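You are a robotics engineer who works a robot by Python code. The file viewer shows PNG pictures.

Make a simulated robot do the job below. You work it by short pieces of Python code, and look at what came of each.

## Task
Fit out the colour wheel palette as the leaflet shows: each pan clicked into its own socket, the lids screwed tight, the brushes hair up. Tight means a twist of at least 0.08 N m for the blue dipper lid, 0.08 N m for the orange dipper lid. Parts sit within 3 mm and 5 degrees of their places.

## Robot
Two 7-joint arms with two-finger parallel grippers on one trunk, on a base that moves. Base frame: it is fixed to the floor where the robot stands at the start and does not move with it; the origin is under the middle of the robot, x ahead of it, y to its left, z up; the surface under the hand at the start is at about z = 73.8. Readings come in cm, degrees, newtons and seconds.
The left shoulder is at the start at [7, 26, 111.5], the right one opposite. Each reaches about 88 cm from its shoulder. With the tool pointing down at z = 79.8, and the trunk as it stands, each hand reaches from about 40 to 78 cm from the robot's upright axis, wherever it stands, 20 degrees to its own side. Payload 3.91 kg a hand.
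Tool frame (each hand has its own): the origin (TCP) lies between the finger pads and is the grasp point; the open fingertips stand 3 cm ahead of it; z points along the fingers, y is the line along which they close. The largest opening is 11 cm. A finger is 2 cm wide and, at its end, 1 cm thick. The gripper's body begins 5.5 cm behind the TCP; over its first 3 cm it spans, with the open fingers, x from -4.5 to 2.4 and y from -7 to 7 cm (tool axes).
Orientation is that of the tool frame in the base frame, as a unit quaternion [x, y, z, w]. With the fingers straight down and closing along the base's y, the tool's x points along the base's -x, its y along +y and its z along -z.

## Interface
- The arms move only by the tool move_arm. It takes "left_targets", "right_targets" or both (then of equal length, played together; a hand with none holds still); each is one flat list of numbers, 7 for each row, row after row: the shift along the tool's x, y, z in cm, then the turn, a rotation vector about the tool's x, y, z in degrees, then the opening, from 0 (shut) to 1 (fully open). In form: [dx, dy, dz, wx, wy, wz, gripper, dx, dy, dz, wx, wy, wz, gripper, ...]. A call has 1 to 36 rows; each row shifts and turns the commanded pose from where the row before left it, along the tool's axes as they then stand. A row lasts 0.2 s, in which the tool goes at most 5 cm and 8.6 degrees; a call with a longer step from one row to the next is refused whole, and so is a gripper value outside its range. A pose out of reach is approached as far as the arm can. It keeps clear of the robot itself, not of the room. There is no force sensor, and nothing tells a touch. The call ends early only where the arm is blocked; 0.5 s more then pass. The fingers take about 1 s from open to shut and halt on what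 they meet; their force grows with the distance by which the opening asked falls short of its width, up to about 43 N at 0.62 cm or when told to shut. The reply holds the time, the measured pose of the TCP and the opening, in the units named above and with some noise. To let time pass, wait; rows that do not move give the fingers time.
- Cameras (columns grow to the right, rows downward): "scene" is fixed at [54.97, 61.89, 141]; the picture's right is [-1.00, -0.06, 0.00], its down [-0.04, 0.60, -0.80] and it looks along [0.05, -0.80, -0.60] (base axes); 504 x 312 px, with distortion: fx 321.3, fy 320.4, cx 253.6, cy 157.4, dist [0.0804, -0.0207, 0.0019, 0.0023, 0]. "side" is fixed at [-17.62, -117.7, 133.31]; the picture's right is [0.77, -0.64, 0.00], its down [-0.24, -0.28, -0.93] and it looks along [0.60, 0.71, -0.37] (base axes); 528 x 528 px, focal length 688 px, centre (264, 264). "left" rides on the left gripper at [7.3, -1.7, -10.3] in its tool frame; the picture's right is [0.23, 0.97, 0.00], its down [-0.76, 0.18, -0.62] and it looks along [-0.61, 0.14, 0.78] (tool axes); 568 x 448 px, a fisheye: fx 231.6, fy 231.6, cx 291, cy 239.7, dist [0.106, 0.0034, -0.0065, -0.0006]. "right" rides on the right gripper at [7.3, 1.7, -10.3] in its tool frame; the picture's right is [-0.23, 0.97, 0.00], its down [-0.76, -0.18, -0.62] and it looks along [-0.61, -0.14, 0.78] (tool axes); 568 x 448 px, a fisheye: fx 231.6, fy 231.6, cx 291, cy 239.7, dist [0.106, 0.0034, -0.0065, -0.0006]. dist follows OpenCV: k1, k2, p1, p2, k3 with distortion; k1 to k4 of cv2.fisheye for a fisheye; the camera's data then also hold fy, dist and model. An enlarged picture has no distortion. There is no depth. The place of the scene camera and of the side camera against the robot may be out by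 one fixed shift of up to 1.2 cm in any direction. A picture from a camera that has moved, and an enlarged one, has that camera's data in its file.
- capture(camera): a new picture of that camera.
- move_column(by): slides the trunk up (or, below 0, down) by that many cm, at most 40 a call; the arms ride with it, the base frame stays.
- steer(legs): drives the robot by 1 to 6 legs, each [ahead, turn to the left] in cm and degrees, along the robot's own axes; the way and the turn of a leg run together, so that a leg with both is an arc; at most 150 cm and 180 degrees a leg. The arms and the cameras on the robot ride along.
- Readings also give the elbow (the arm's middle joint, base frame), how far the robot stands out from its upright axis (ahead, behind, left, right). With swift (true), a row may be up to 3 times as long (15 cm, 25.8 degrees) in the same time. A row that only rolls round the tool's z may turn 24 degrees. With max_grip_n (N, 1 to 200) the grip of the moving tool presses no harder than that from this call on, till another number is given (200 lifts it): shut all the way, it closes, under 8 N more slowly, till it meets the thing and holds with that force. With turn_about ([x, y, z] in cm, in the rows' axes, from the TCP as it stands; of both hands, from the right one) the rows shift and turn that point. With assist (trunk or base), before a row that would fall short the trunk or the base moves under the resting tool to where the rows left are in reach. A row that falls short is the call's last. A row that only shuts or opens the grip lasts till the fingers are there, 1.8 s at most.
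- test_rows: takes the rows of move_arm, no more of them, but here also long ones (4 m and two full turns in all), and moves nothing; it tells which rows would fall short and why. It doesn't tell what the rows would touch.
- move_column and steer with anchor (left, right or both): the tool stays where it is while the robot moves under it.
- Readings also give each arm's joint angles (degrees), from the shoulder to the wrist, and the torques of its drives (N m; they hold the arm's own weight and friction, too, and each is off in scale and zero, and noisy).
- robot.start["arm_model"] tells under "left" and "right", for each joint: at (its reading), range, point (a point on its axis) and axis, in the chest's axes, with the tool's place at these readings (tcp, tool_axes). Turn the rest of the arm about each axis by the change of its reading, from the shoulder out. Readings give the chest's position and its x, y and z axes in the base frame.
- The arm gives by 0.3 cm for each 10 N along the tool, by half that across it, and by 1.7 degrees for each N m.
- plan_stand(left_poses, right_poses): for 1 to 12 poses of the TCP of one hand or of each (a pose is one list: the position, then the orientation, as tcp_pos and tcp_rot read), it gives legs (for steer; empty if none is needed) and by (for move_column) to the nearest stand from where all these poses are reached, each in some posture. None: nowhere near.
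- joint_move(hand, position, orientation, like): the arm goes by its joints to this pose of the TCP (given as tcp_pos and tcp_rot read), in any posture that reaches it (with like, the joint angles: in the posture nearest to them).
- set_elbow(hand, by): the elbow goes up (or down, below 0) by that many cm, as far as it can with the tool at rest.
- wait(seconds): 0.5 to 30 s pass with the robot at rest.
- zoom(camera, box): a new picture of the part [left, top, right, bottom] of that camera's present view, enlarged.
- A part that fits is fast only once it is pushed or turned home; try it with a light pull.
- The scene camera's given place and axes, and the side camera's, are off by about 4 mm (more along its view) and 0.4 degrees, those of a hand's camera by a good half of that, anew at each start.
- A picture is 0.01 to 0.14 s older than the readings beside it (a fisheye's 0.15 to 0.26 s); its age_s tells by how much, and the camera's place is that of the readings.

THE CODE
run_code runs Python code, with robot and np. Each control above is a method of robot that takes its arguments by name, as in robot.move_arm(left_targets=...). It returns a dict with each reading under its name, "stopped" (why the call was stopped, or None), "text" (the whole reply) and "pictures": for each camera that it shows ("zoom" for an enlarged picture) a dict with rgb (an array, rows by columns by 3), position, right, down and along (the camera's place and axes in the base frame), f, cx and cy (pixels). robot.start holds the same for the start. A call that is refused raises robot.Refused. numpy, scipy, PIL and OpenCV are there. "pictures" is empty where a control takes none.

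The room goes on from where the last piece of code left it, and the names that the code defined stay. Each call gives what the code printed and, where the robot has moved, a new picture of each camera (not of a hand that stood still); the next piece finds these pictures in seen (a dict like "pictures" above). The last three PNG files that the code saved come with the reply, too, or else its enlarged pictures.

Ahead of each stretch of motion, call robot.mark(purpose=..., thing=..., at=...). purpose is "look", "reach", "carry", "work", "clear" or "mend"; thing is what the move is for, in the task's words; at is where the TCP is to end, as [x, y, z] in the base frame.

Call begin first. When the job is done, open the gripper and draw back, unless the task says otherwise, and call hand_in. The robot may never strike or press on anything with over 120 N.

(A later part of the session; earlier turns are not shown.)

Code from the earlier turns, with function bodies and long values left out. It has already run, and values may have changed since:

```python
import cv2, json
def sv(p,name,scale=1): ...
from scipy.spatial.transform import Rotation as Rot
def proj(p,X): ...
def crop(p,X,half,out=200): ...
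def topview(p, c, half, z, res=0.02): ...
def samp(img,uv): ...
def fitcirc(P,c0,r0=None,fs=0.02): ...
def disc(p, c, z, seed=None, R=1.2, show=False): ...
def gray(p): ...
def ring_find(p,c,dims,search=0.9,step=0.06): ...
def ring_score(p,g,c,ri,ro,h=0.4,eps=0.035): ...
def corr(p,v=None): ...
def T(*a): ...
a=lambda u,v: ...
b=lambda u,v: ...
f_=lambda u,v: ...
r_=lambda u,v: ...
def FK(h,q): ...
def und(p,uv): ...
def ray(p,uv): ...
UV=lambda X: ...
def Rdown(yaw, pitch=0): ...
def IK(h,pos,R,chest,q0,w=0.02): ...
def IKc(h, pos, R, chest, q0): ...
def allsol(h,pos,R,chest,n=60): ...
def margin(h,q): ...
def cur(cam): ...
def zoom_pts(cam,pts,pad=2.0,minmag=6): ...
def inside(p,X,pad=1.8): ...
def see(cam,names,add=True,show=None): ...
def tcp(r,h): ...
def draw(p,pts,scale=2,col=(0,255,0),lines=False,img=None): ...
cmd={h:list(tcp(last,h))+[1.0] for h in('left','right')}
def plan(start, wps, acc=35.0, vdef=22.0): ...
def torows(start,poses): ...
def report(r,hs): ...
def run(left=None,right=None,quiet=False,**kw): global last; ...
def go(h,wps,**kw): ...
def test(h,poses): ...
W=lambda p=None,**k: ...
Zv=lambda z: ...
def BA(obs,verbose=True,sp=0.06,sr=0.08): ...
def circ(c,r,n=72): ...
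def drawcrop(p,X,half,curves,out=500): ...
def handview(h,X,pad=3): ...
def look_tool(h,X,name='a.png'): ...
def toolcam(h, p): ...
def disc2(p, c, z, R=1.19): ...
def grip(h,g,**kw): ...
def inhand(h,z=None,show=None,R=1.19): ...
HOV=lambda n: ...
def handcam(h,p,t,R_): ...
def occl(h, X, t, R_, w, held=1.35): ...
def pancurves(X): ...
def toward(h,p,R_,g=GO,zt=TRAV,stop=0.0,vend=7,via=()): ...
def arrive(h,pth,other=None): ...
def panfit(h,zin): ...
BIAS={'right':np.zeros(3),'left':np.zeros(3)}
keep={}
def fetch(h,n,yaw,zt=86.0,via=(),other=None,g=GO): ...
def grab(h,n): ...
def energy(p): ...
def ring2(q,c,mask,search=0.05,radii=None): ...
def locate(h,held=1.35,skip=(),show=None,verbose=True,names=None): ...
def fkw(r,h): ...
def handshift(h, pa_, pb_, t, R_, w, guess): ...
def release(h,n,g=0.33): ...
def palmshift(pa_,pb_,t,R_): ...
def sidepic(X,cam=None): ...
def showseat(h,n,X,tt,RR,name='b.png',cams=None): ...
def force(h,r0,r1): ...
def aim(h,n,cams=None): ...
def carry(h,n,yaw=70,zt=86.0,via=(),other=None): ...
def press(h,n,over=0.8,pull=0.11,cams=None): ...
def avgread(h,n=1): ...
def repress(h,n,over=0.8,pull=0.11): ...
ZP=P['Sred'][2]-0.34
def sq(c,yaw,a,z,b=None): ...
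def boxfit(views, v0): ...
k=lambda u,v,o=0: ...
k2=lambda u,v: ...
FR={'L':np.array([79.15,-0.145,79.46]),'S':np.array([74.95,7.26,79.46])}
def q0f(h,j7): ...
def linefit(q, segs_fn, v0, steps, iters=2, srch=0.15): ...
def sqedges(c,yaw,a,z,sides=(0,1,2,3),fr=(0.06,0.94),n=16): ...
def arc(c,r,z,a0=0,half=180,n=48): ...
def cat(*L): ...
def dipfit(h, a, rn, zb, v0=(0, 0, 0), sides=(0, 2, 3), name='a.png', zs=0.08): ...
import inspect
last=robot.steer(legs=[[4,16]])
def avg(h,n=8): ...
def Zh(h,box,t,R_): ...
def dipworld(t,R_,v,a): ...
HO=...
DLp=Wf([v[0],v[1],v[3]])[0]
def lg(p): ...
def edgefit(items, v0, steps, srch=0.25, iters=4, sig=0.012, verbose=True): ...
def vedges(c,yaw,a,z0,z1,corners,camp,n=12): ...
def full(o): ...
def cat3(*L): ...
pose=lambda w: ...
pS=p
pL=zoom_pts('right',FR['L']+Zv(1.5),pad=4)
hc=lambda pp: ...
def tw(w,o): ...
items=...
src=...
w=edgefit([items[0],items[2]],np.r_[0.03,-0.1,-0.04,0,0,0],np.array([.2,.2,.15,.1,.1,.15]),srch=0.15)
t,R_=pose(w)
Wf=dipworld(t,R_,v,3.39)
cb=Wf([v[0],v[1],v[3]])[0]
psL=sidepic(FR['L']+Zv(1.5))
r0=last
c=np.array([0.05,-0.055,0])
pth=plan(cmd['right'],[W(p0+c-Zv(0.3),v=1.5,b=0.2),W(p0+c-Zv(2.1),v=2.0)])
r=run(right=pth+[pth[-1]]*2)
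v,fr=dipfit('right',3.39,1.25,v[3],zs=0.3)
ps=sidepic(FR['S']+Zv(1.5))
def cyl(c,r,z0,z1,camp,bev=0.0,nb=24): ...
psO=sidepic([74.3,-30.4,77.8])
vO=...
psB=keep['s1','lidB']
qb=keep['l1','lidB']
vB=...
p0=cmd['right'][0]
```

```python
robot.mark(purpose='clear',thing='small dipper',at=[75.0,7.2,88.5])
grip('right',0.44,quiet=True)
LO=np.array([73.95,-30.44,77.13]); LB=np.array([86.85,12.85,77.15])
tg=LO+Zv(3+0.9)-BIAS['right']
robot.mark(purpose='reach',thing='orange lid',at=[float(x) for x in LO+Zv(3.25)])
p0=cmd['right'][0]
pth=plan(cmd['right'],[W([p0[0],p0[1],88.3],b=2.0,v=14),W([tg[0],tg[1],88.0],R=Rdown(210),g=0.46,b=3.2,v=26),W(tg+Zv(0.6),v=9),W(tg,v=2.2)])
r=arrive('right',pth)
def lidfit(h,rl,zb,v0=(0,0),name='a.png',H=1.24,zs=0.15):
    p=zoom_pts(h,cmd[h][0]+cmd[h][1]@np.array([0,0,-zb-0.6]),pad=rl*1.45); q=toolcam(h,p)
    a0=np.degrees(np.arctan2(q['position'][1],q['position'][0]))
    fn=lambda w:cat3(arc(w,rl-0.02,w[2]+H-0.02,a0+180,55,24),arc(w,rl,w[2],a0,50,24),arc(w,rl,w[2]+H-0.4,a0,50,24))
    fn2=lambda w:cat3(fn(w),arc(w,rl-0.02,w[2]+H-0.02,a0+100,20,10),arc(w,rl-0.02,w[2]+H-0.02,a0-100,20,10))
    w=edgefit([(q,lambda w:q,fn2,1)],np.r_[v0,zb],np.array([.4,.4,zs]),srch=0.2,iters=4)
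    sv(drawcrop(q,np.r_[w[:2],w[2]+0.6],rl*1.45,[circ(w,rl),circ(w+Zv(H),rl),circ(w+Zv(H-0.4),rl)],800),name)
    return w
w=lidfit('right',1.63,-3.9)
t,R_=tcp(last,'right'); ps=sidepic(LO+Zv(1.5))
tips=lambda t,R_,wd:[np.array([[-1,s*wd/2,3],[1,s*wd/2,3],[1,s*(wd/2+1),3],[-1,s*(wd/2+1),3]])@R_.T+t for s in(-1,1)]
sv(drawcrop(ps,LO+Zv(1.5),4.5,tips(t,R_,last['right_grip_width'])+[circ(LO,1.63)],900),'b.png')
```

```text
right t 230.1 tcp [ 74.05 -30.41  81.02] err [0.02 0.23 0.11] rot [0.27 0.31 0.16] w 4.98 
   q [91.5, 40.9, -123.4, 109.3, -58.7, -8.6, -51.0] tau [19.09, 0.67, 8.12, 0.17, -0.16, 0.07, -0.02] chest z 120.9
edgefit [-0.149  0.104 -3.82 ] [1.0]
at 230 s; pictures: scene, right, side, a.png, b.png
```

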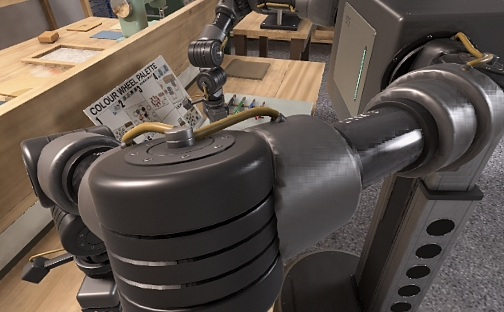

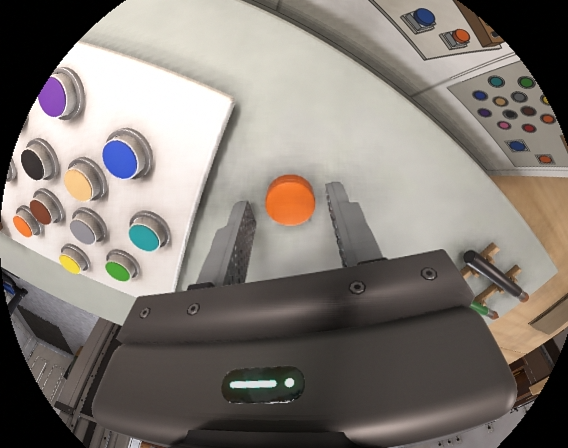

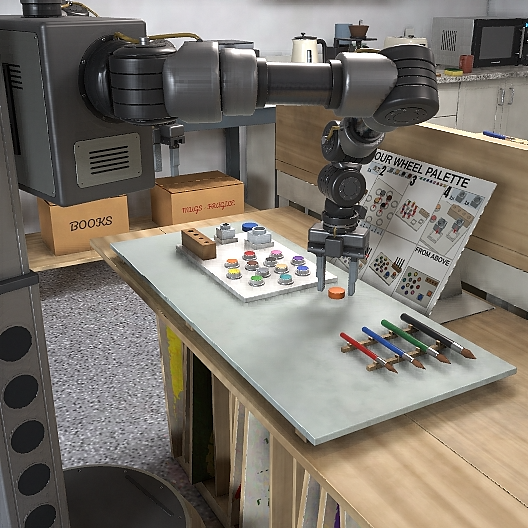

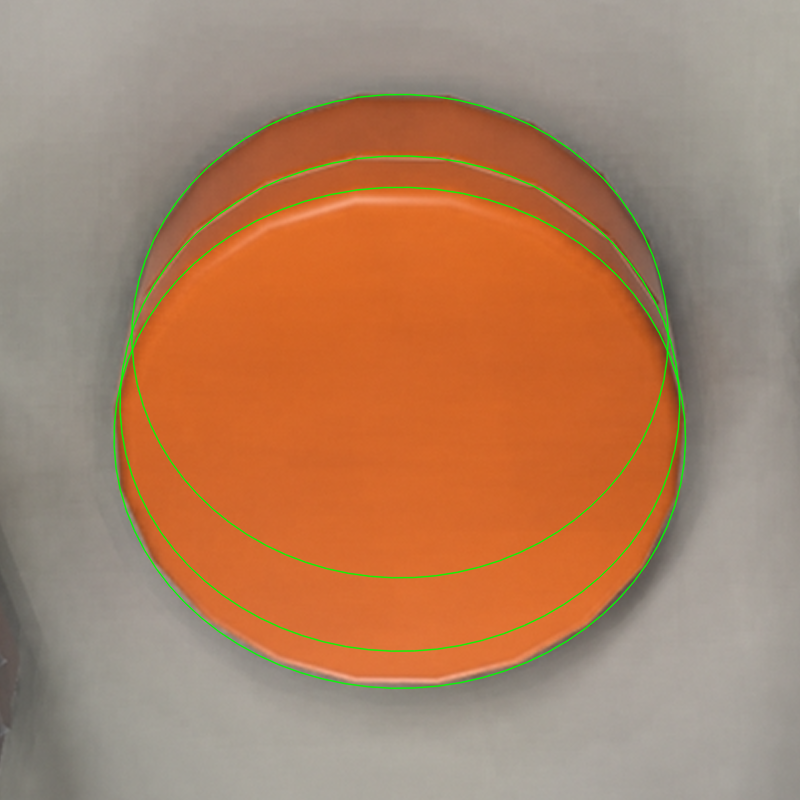

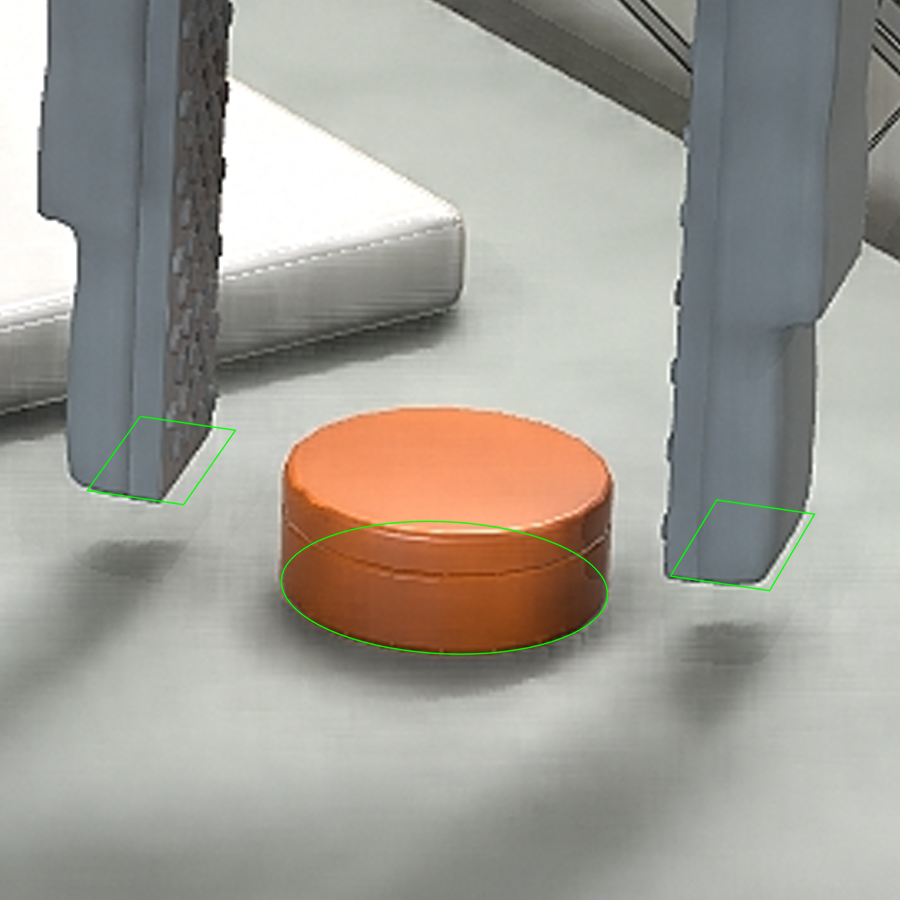

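```python
p1=cmd['right'][0]+Rot.from_euler('z',210,degrees=True).apply([-0.13,0.10,0])-Zv(0.57)
pth=plan(cmd['right'],[W(p1,v=2.0,g=0.42)])
run(right=pth+[pth[-1]],quiet=True)
grip('right',0.0,max_grip_n=25)
wO=lidfit('right',1.63,-3.27,zs=0.08)
t,R_=tcp(last,'right'); ps=sidepic(LO+Zv(1.5))
sv(drawcrop(ps,LO+Zv(1.2),3.5,[circ(LO,1.63)],900),'b.png')
t,R_,res=locate('right',held=1.8); print(t,t-cmd['right'][0])
```

```text
right t 231.8 tcp [ 74.08 -30.36  80.4 ] err [-0.113  0.302  0.06 ] rot [ 0.25 -0.05  0.02] w 3.19 
   q [90.7, 40.9, -123.4, 108.7, -58.0, -9.6, -51.5] tau [18.1, 0.02, 7.91, -0.03, -0.11, 0.18, -0.16] chest z 120.9
edgefit [-0.072  0.013 -3.209] [0.98]
locate [-0.022 -0.044  0.012 -0.067 -0.109  0.156] {'blue': 0.8, 'teal': 0.3, 'yellow': 0.7, 'orange': 1.4, 'purple': 0.5, 'tan': 1.1, 'brown': 4.0}
[ 74.058 -30.404  80.412] [-0.135  0.258  0.072]
at 232 s; pictures: scene, right, side, a.png, b.png
```

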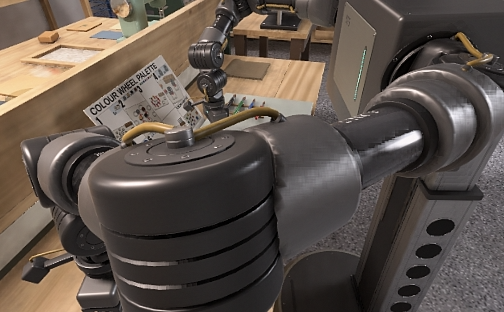

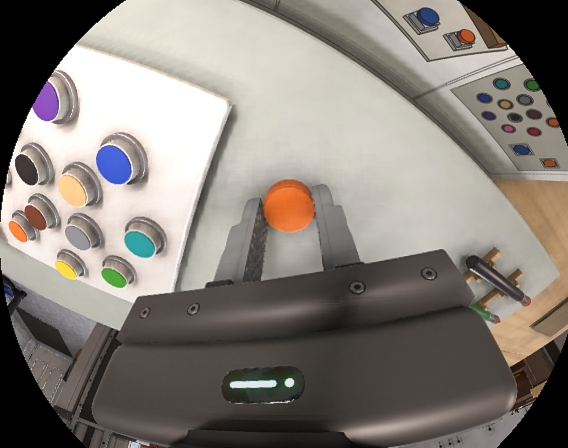

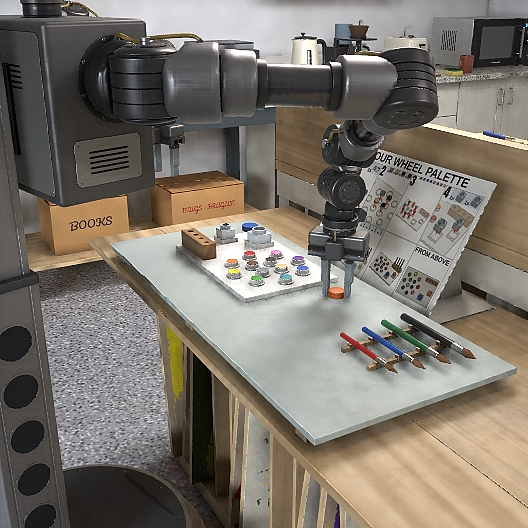

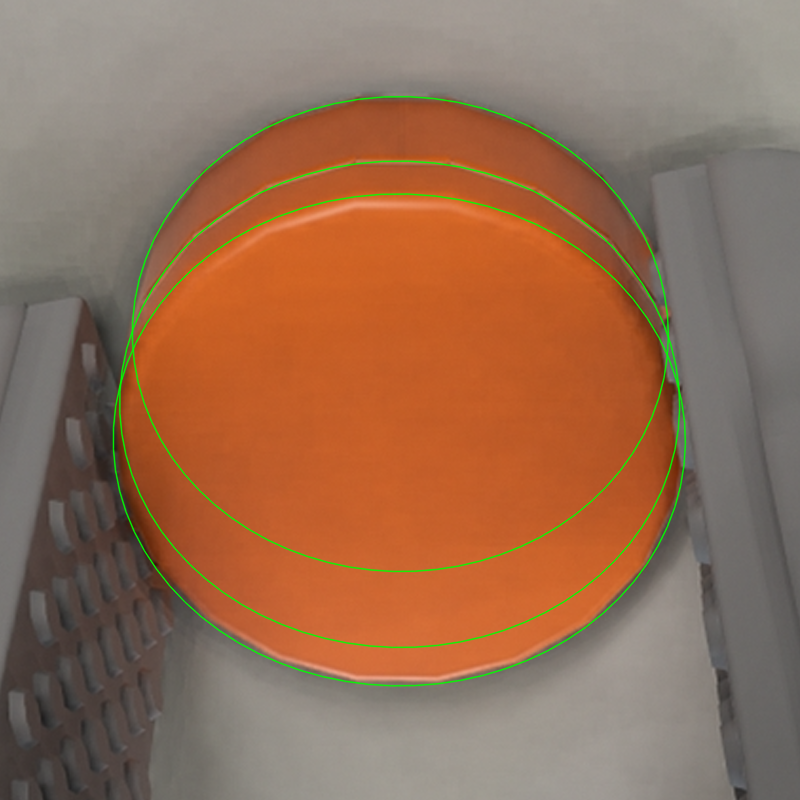

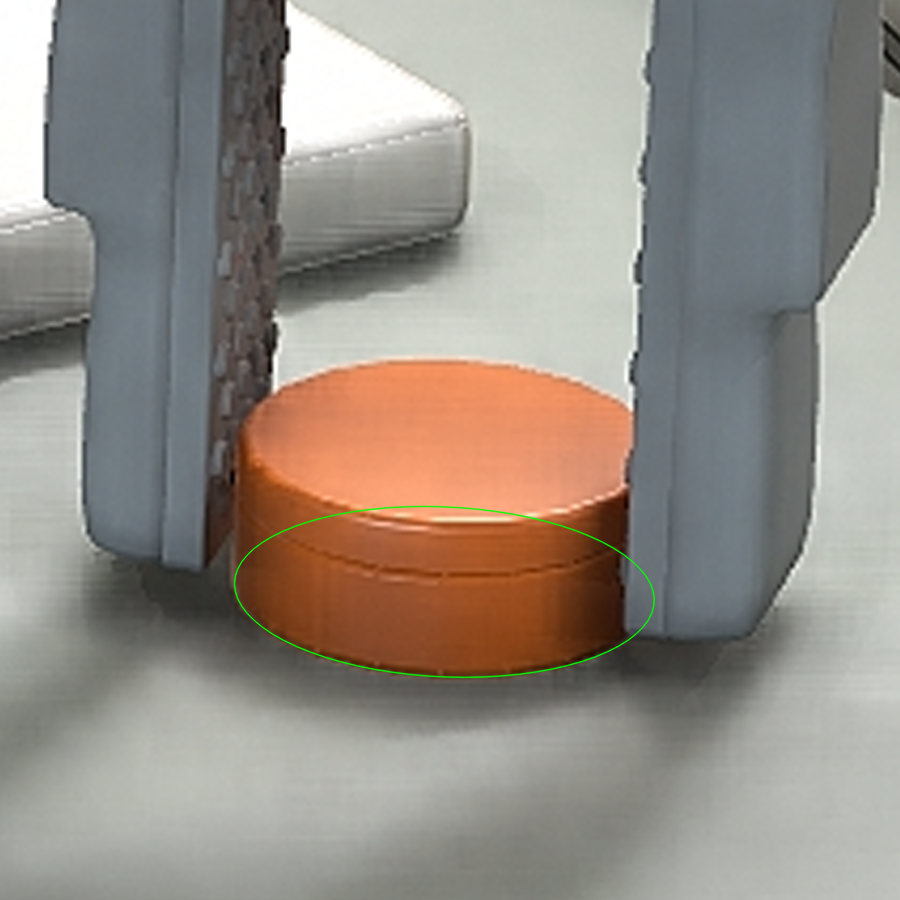

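```python
wO=np.array([-0.05,0.0,-3.25]); NS=np.array([74.96,7.25,82.33])
Rz=lambda a:Rot.from_euler('z',a,degrees=True)
tg=NS+Zv(0.5)-Rz(342).apply(wO)-np.array([-0.14,0.26,0.18])
robot.mark(purpose='carry',thing='orange lid',at=[74.95,7.25,85.0])
p0=cmd['right'][0]
pth=plan(cmd['right'],[W([p0[0],p0[1],88.3],b=3.0,v=14),W([tg[0],tg[1],88.6],R=Rdown(342),b=1.8,v=26),W(tg+Zv(0.6),v=7),W(tg,v=2.0)])
r=arrive('right',pth)
t,R_,res=locate('right',held=1.8); print(t,t-cmd['right'][0])
w=lidfit('right',1.63,-3.25,zs=0.05)
p=zoom_pts('right',NS-Zv(1),pad=3.6); q=handcam('right',p,t,R_)
sv(drawcrop(q,NS-Zv(1),3.6,[sq(NS,-10.8,3.39,ZP+3.12),sq(FR['S'],-10.8,4.27,79.46),circ(NS,1.25),circ(NS-Zv(0.9),1.25)],900),'b.png')
Wf=dipworld(t,R_,w,0); cb=Wf(wO)[0]; print('err',cb-NS)
ps=sidepic(NS)
sv(drawcrop(ps,NS,3.0,[Wf(circ(wO,1.63)),Wf(circ(wO+Zv(1.24),1.63)),circ(NS,1.25),sq(NS,-10.8,3.39,ZP+3.12)],1000),'c.png')
```

```text
right t 237.3 tcp [74.99  7.39 85.99] err [-0.158  0.415  0.09 ] rot [ 0.    0.   -0.19] w 3.18 
   q [99.1, -16.4, -125.3, 78.6, -54.1, 15.5, -150.9] tau [21.09, 1.99, 7.38, -2.42, -0.11, 0.23, 0.0] chest z 120.93
locate [-0.103 -0.052  0.026  0.061  0.031  0.113] {'blue': 0.7, 'teal': 0.4, 'green': 0.4, 'yellow': 0.7, 'orange': 0.4, 'red': 0.5, 'pink': 0.7, 'tan': 1.1, 'brown': 0.8, 'black': 2.4}
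[74.887  7.338 86.016] [-0.26   0.363  0.116]
edgefit [-0.08   0.002 -3.211] [0.97]
err [-0.122  0.107  0.436]
at 237 s; pictures: scene, right, side, a.png, b.png, c.png
```

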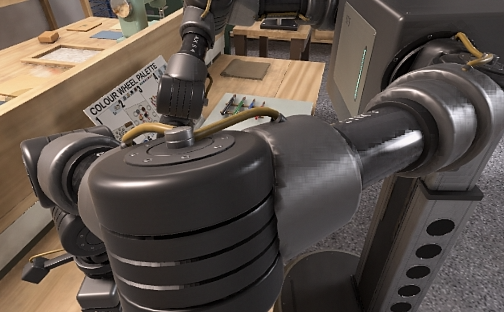

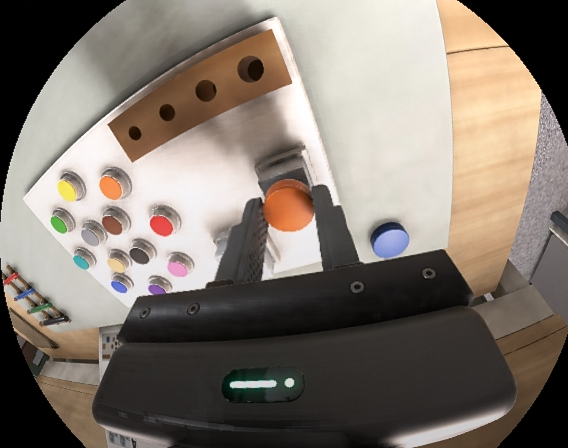

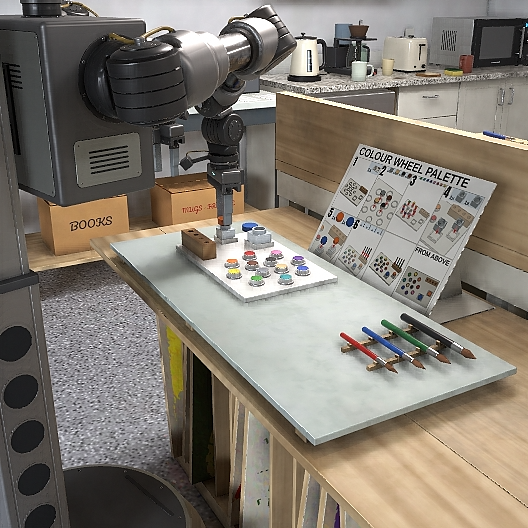

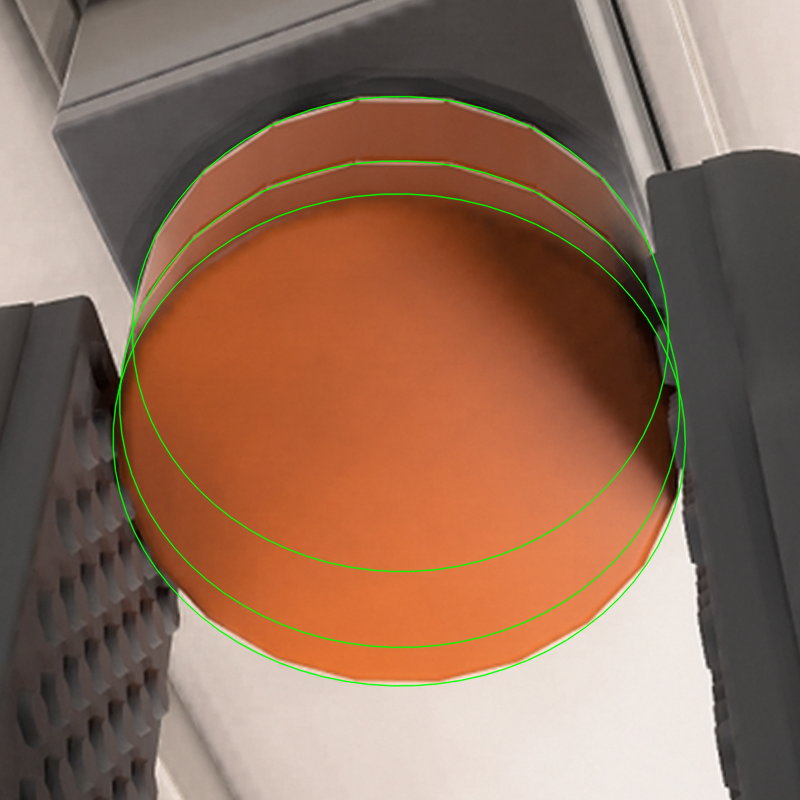

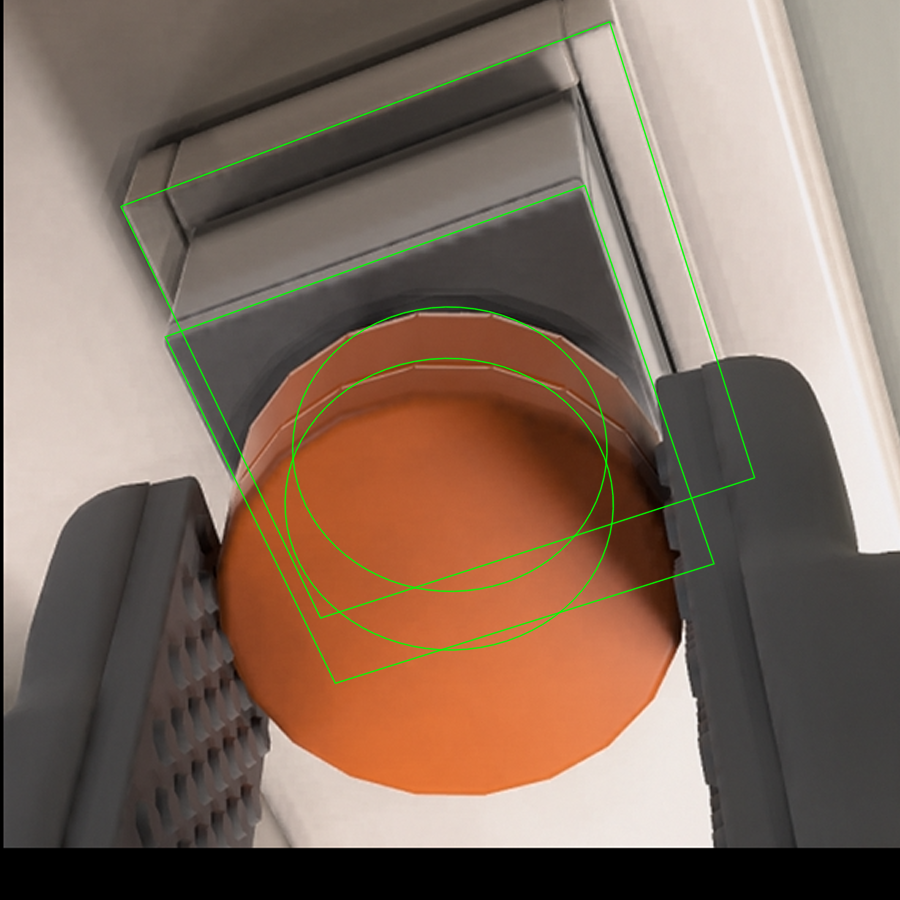

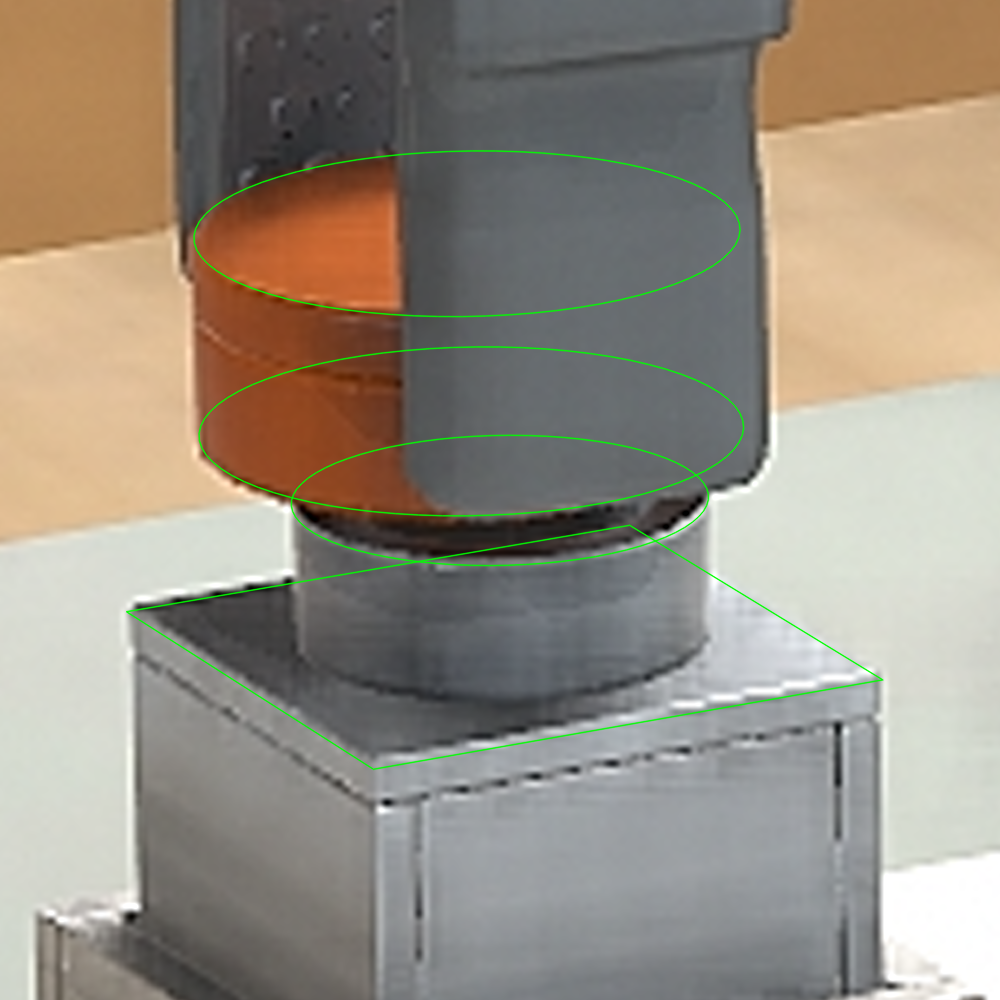

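```python
keep['r7','holes']=handcam('right',zoom_pts('right',np.array(list(HO.values())),pad=2),t,R_)
keep['r7','lidB']=handcam('right',zoom_pts('right',LB+Zv(0.6),pad=3),t,R_)
r0=last; p0=cmd['right'][0].copy(); c=np.array([0.125,-0.11,0])
CO=p0+c+Rz(342).apply([wO[0],wO[1],0])   # commanded lid axis
at=lambda yaw,z:np.r_[CO[:2],z]-Rz(yaw).apply([wO[0],wO[1],0])
zc=p0[2]-0.42   # cmd z with the lid's rim level with the neck's top
pth=plan(cmd['right'],[W(at(342,zc+0.18),v=1.2,b=0.1),W(at(342,zc-0.6),v=1.5)])
r=run(right=pth+[pth[-1]]*2)
print('force',force('right',r0,r))
def lidstate(h,wl,rl,N,name='c.png',skip=()):
    t,R_,res=locate(h,held=rl+0.2,skip=skip); 
    w=lidfit(h,rl,wl[2],wl[:2],zs=0.05)
    Wf=dipworld(t,R_,w,0); print('cam-cmd',t-cmd[h][0],'lid bottom - neck top',Wf(wl)[0]-N)
    ps=sidepic(N); rn=rl-0.38; a=3.39 if rl<1.8 else 4.17
    sv(drawcrop(ps,N,3.0,[Wf(circ(wl,rl)),Wf(circ(wl+Zv(1.24),rl)),sq(N,-10.8,a,ZP+3.12)],1000),name)
    return t,R_,w,ps
t,R_,w,ps=lidstate('right',wO,1.63,NS)
```

```text
right t 238.8 tcp [75.04  7.15 85.2 ] err [-0.233  0.285  0.32 ] rot [ 0.13  0.1  -0.19] w 3.18 
   q [98.1, -16.5, -126.0, 77.7, -53.6, 15.3, -151.5] tau [18.84, 1.24, 6.26, -2.53, -0.33, 0.06, -0.09] chest z 120.93
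force [ 0.994  0.758 -6.338]
locate [0.016 0.055 0.041 0.003 0.027 0.103] {'teal': 0.5, 'green': 0.6, 'yellow': 0.8, 'orange': 0.5, 'red': 0.3, 'pink': 0.7, 'tan': 1.0, 'brown': 0.7, 'black': 2.5}
edgefit [-0.078  0.003 -3.211] [0.98]
cam-cmd [-0.217  0.341  0.361] lid bottom - neck top [ 0.041 -0.022 -0.339]
at 239 s; pictures: scene, right, side, a.png, c.png
```

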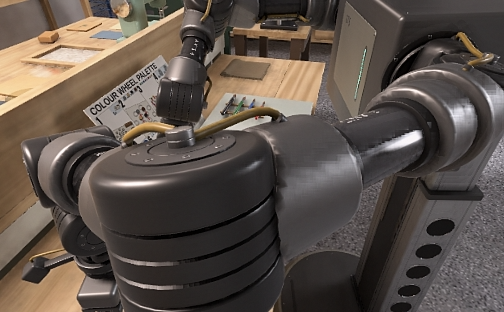

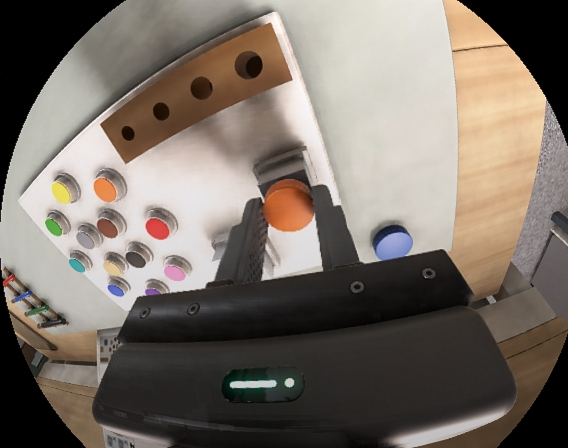

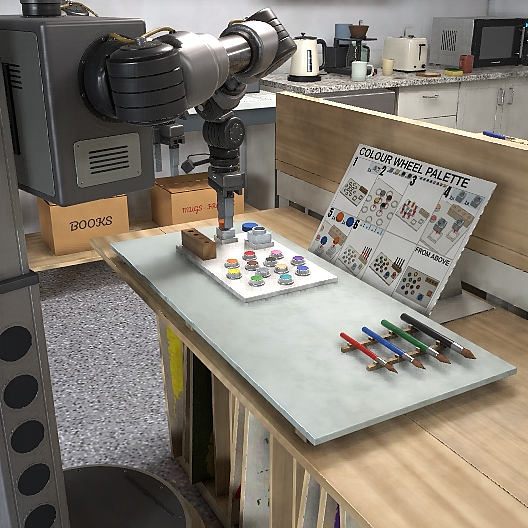

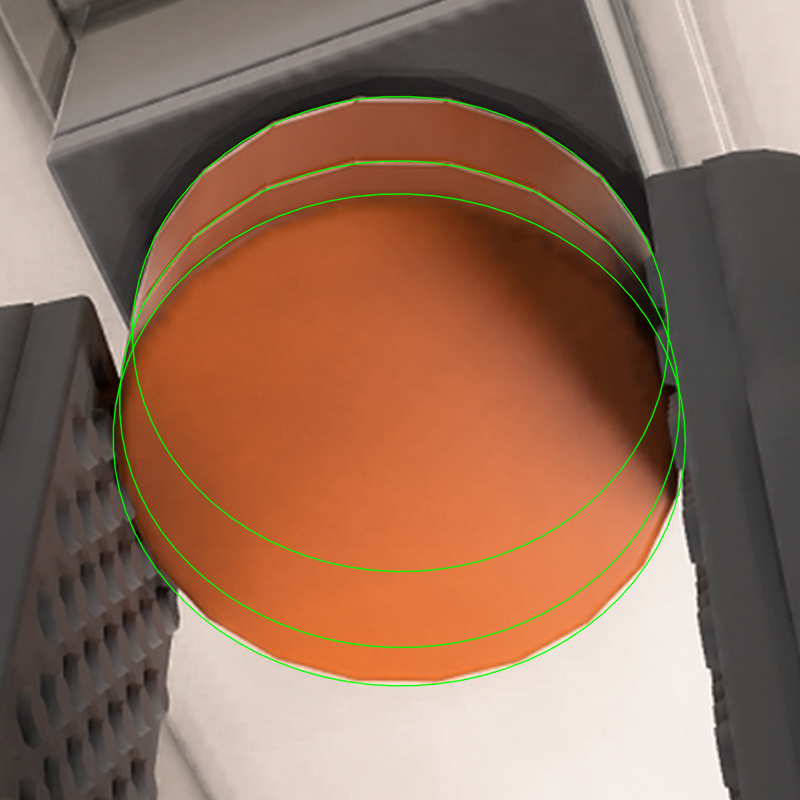

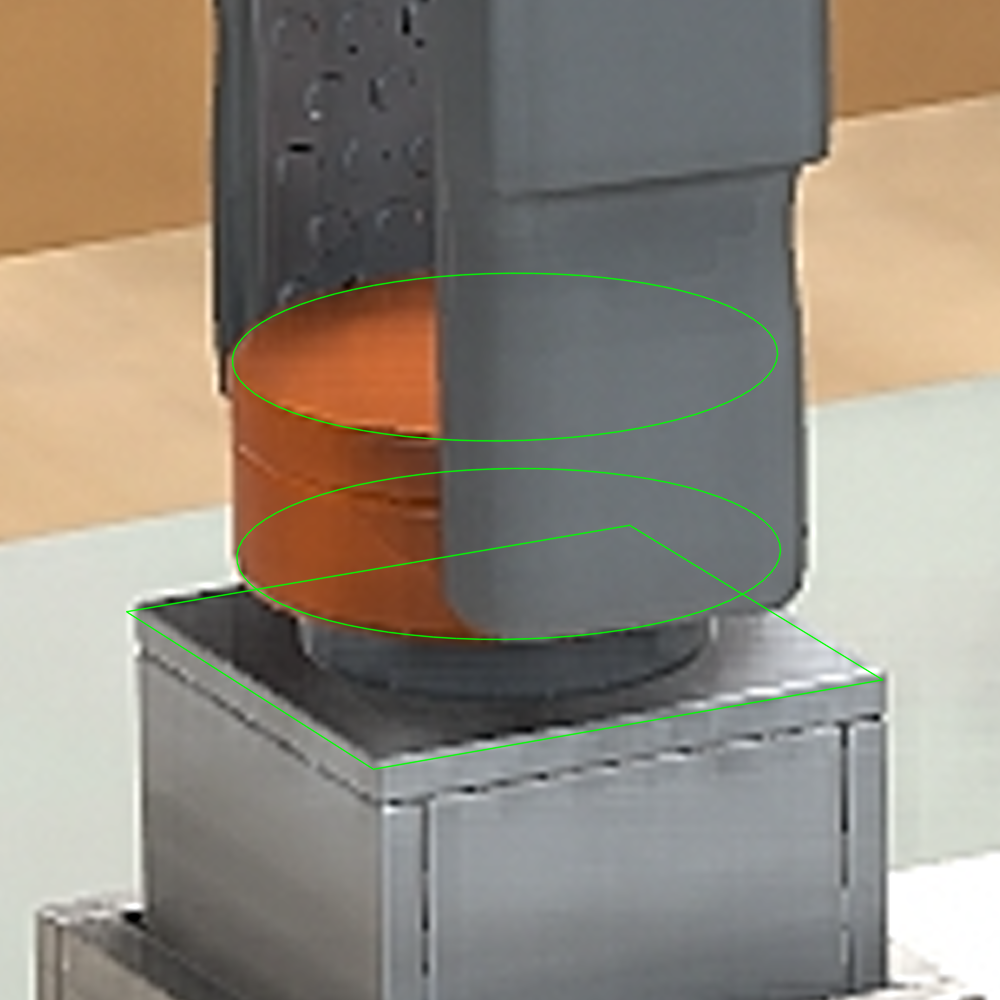

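```python
robot.mark(purpose='work',thing='orange lid',at=[74.95,7.25,84.8])
CO=CO+np.array([-0.025,0.015,0])
def screw(h,C,wl,y0,y1,dz,v=25,rest=2,**kw):
    z0=cmd[h][0][2]; n=max(1,int(np.ceil(abs(y1-y0)/20)))
    wps=[W(np.r_[C[:2],z0+dz*k/n]-Rz(y0+(y1-y0)*k/n).apply([wl[0],wl[1],0]),R=Rdown(y0+(y1-y0)*k/n),v=v) for k in range(1,n+1)]
    pth=plan(cmd[h],wps,acc=50.)
    return run(**{h:pth+[pth[-1]]*rest},**kw)
r=screw('right',CO,wO,342,172,-0.1)
print('force',force('right',r0,r))
t,R_,w,ps=lidstate('right',wO,1.63,NS)
```

```text
right t 244.1 tcp [74.96  7.2  85.11] err [-0.19   0.298  0.33 ] rot [ 0.11 -0.12  0.09] w 3.18 
   q [88.7, -12.4, -109.2, 73.6, -71.4, 3.9, 8.3] tau [20.15, -0.31, 7.73, -0.53, -0.38, 0.09, -0.02] chest z 120.86
force [-4.018  0.071  0.661]
locate [-0.078  0.009  0.016  0.119  0.022  0.163] {'teal': 0.5, 'green': 0.7, 'yellow': 0.9, 'orange': 0.4, 'red': 0.9, 'pink': 0.9, 'purple': 0.6, 'tan': 1.4, 'brown': 1.9, 'black': 2.0}
edgefit [-0.062  0.006 -3.235] [0.96]
cam-cmd [-0.268  0.307  0.346] lid bottom - neck top [-0.023 -0.035 -0.454]
at 244 s; pictures: scene, right, side, a.png, c.png
```

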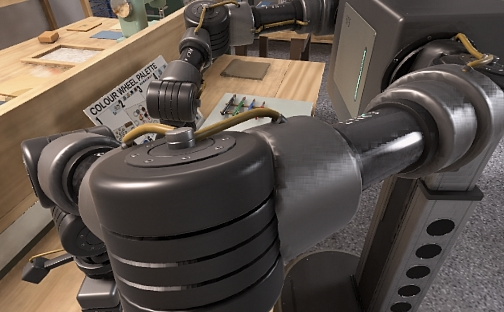

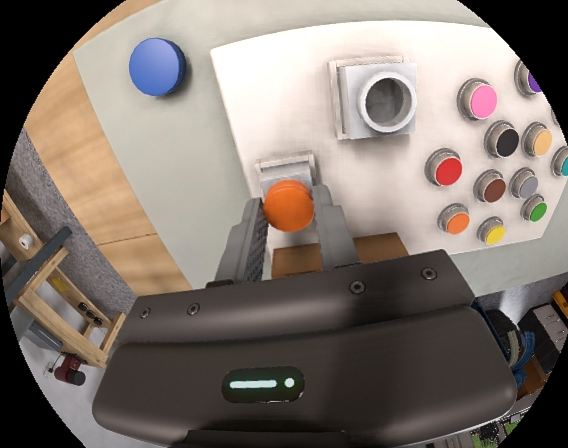

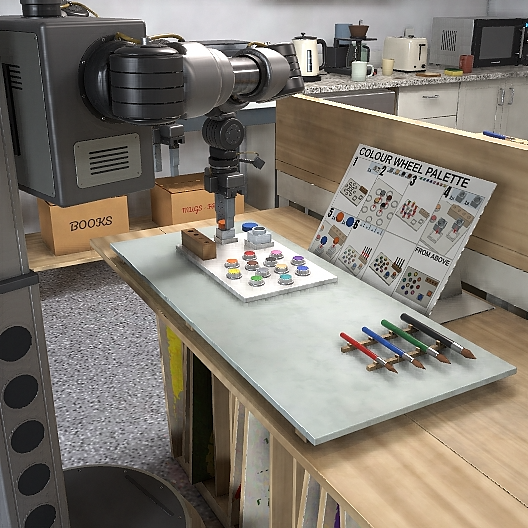

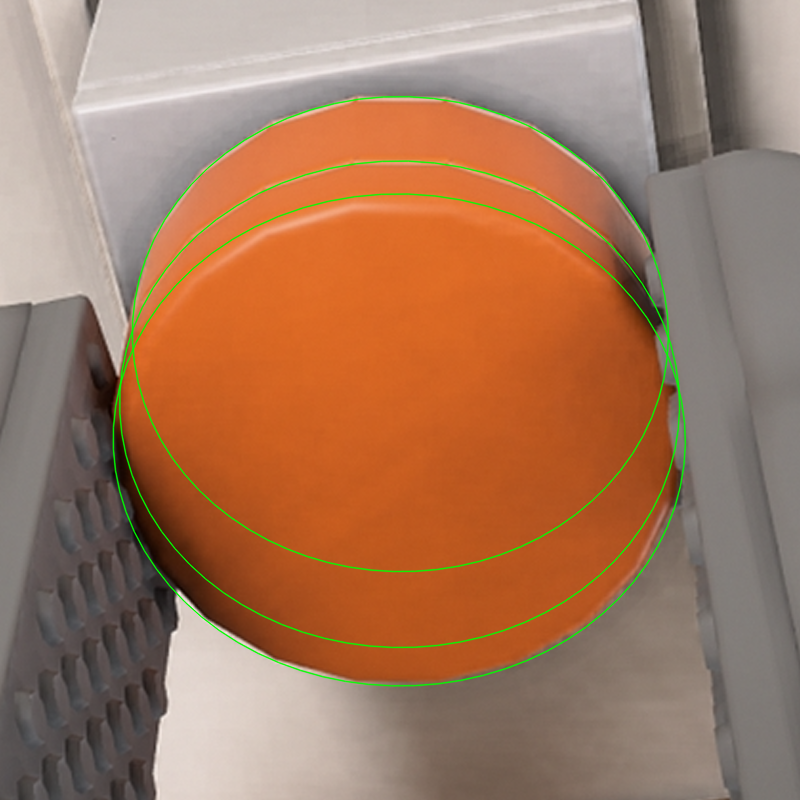

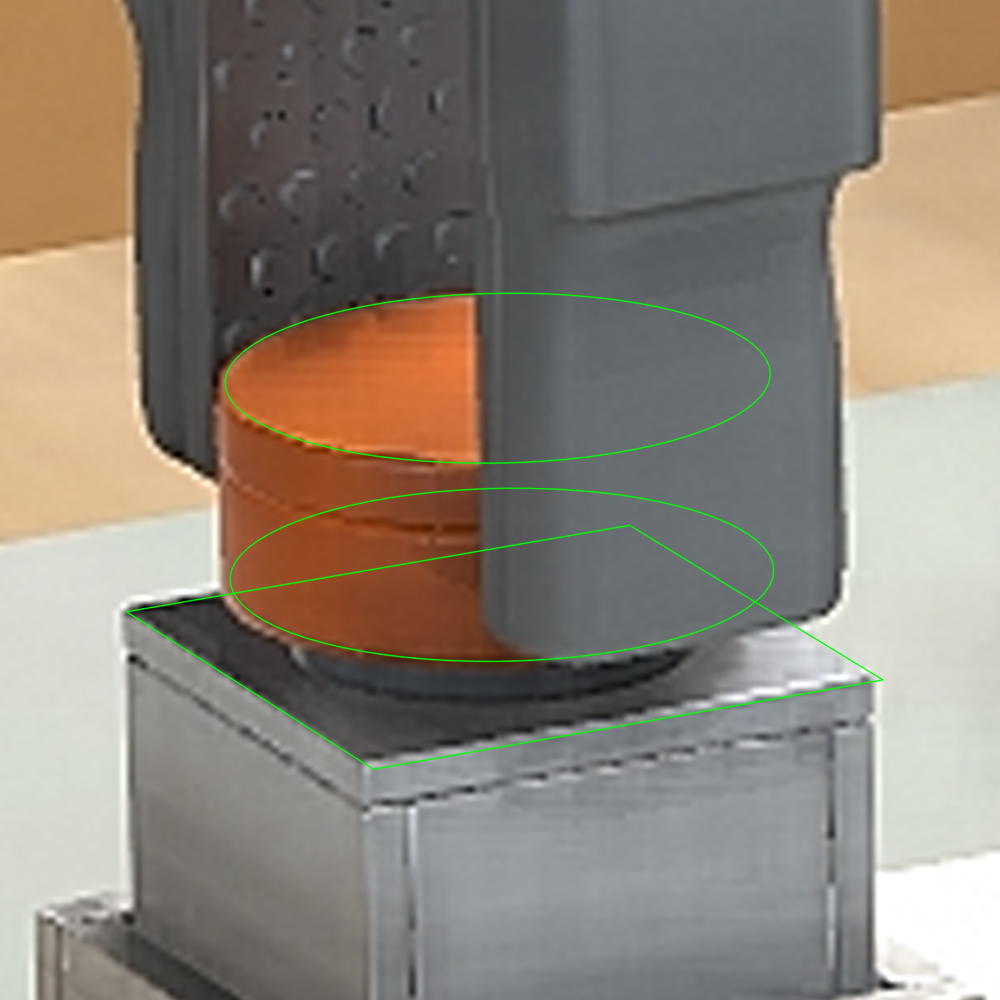

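```python
keep['r8','lidB']=handcam('right',zoom_pts('right',LB+Zv(0.6),pad=3),t,R_)
keep['r8','dipL']=handcam('right',zoom_pts('right',DLp+Zv(3),pad=3.6),t,R_)
CO=CO+np.array([0.02,0.0,0])
r=screw('right',CO,wO,172,72,-0.07)
t,R_,w,ps=lidstate('right',wO,1.63,NS)
```

```text
right t 247.6 tcp [75.02  7.23 85.08] err [-0.215  0.287  0.37 ] rot [-0.03 -0.16  0.18] w 3.18 
   q [90.0, -13.0, -111.0, 73.6, -69.9, 5.6, 109.1] tau [19.12, 0.2, 7.61, -1.39, 0.02, 0.12, -0.07] chest z 120.63
locate [-0.027  0.092 -0.027  0.011  0.002 -0.002] {'pink': 0.1}
edgefit [-0.079  0.009 -3.205] [0.99]
cam-cmd [-0.242  0.379  0.343] lid bottom - neck top [ 0.027  0.023 -0.527]
at 248 s; pictures: scene, right, side, a.png, c.png
```

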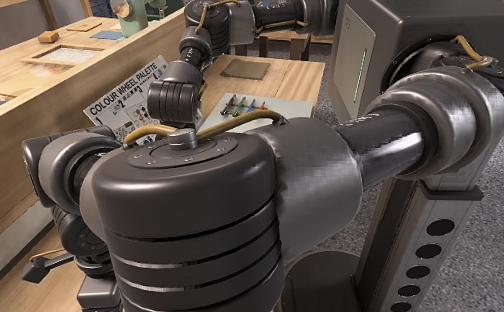

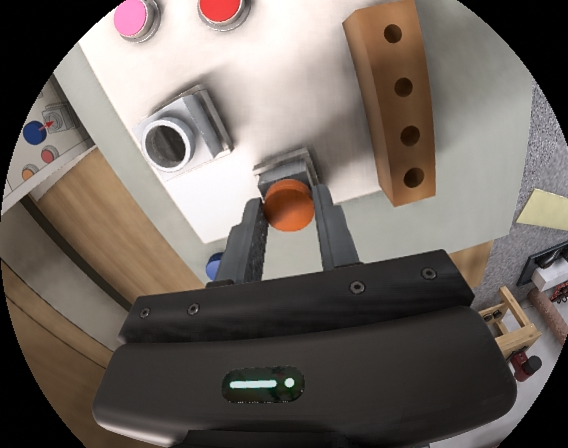

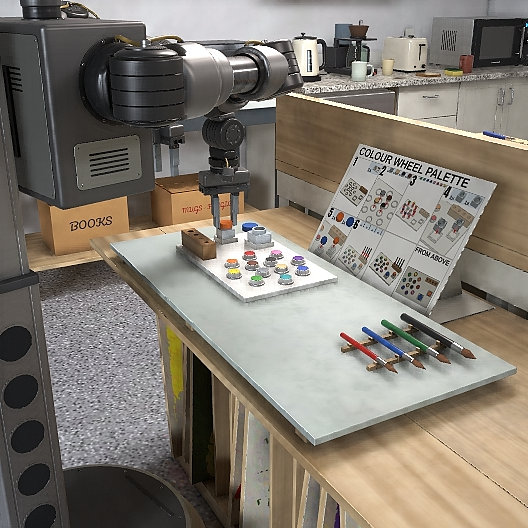

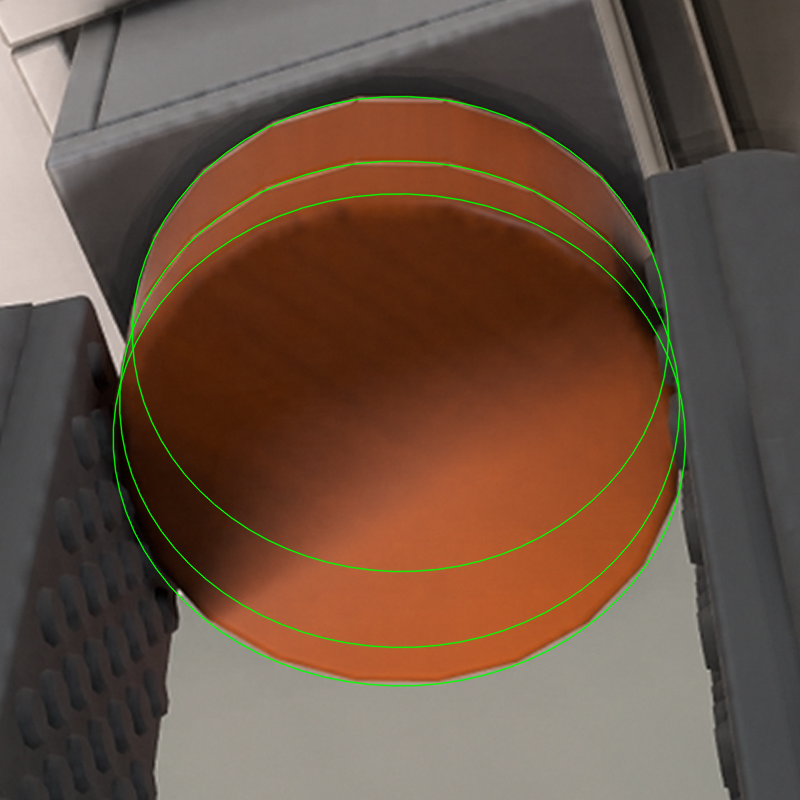

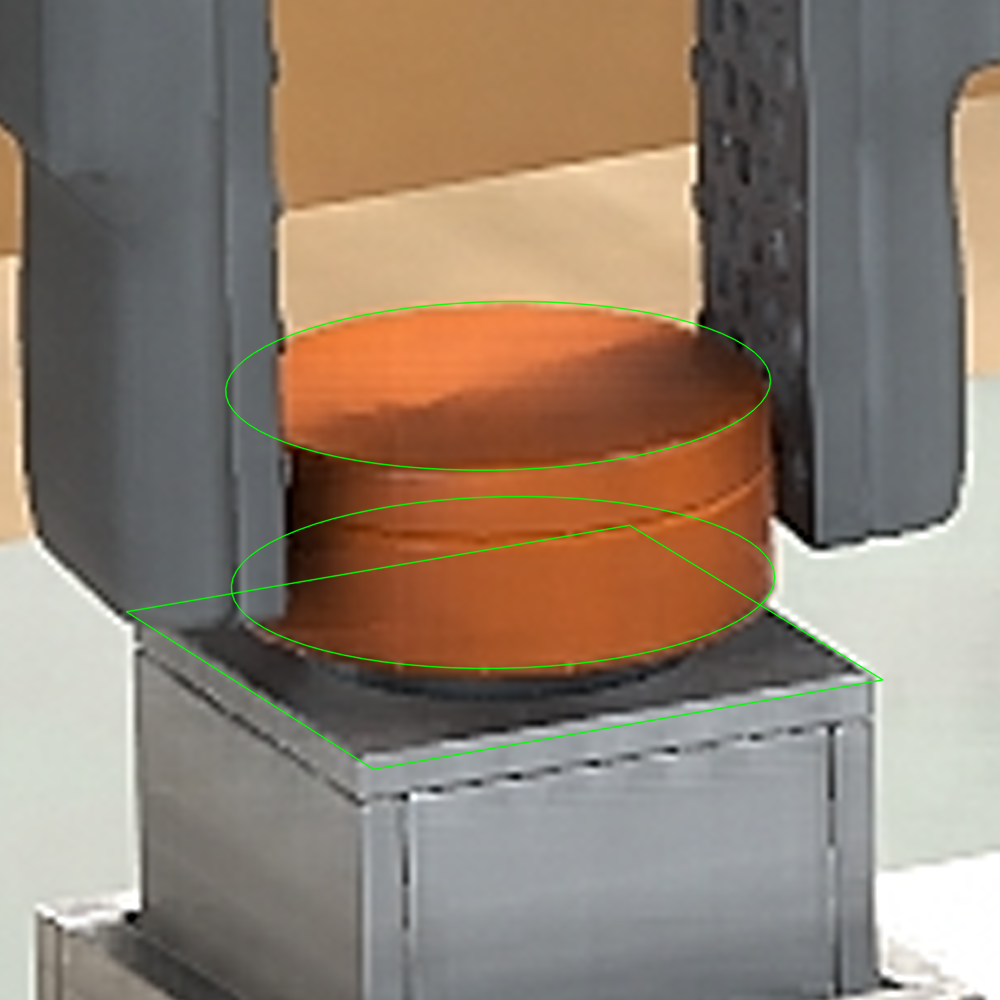

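```python
def polyphase(h,wl,rl,N=20):
    # turn of the lid's 20-sided outline in the hand, degrees (modulo 18)
    p=zoom_pts(h,cmd[h][0]+cmd[h][1]@np.array([0,0,-wl[2]-0.6]),pad=rl*1.45); q=toolcam(h,p)
    a0=np.degrees(np.arctan2(q['position'][1],q['position'][0])); out=[]
    for z,ac,hf in ((wl[2]+1.22,a0+180,45),(wl[2],a0,45)):
        X,Nn=arc(wl,rl-0.02,z,ac,hf,180); ts=np.arange(-0.1,0.1,0.002)
        S_=samp(lg(p),proj(q,(X[:,None]+Nn[:,None]*ts[None,:,None]).reshape(-1,3)).reshape(len(X),-1,2))
        G=np.linalg.norm(S_[:,6:]-S_[:,:-6],axis=2); G=G**4; rr=(G*ts[3:-3]).sum(1)/G.sum(1)
        a=np.radians(ac+np.linspace(-hf,hf,180)); A=np.c_[np.ones(180),a-a.mean(),(a-a.mean())**2,np.cos(N*a),np.sin(N*a)]
        k=np.linalg.lstsq(A,rr,rcond=None)[0]; out.append((round(np.degrees(np.arctan2(k[4],k[3]))/N%(360/N),1),round(np.hypot(k[3],k[4]),4)))
    return out
ref=sidepic([67,-22,78]); 
def palmoved():
    p=sidepic([67,-22,78]); s,_=cv2.phaseCorrelate(gray(ref),gray(p)); return np.round(s,1)
print(polyphase('right',wO,1.63))
yw=72
for k in range(2):
    r=screw('right',CO,wO,yw,yw-28,-0.022,rest=1); yw-=28
    ph=polyphase('right',wO,1.63); pm=palmoved(); print(yw,ph,pm)
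    if abs(r['right_joint torques'][6]+0.04)>0.13 or np.abs(pm).max()>2: break
t,R_,w,ps=lidstate('right',wO,1.63,NS)
```

```text
[(np.float64(13.1), np.float64(0.0079)), (np.float64(13.2), np.float64(0.0082))]
right t 249.1 tcp [75.03  7.2  85.05] err [-0.226  0.27   0.362] rot [ 0.15 -0.06  0.2 ] w 3.18 
   q [89.3, -12.6, -109.7, 73.4, -70.9, 4.7, 136.4] tau [19.08, -0.89, 7.52, -1.24, -0.03, 0.4, -0.09] chest z 120.46
44 [(np.float64(13.1), np.float64(0.0078)), (np.float64(13.1), np.float64(0.0084))] [-0. -0.]
right t 250.6 tcp [75.04  7.22 85.03] err [-0.228  0.311  0.364] rot [-0.23 -0.03  0.33] w 3.18 
   q [86.3, -12.1, -104.4, 71.3, -76.2, 0.8, 161.3] tau [19.34, -0.46, 7.72, -0.34, 0.07, 0.14, -0.02] chest z 120.45
16 [(np.float64(13.2), np.float64(0.0079)), (np.float64(13.1), np.float64(0.008))] [0. 0.]
locate [-0.015  0.047 -0.038  0.153  0.2    1.29 ] {'blue': 0.5, 'orange': 0.7, 'red': 0.1, 'pink': 1.2, 'purple': 1.2, 'tan': 0.6, 'brown': 1.2, 'black': 2.6}
edgefit [-0.077  0.008 -3.21 ] [0.98]
cam-cmd [-0.243  0.359  0.326] lid bottom - neck top [ 0.009 -0.002 -0.587]
at 251 s; pictures: scene, right, side, a.png, c.png
```

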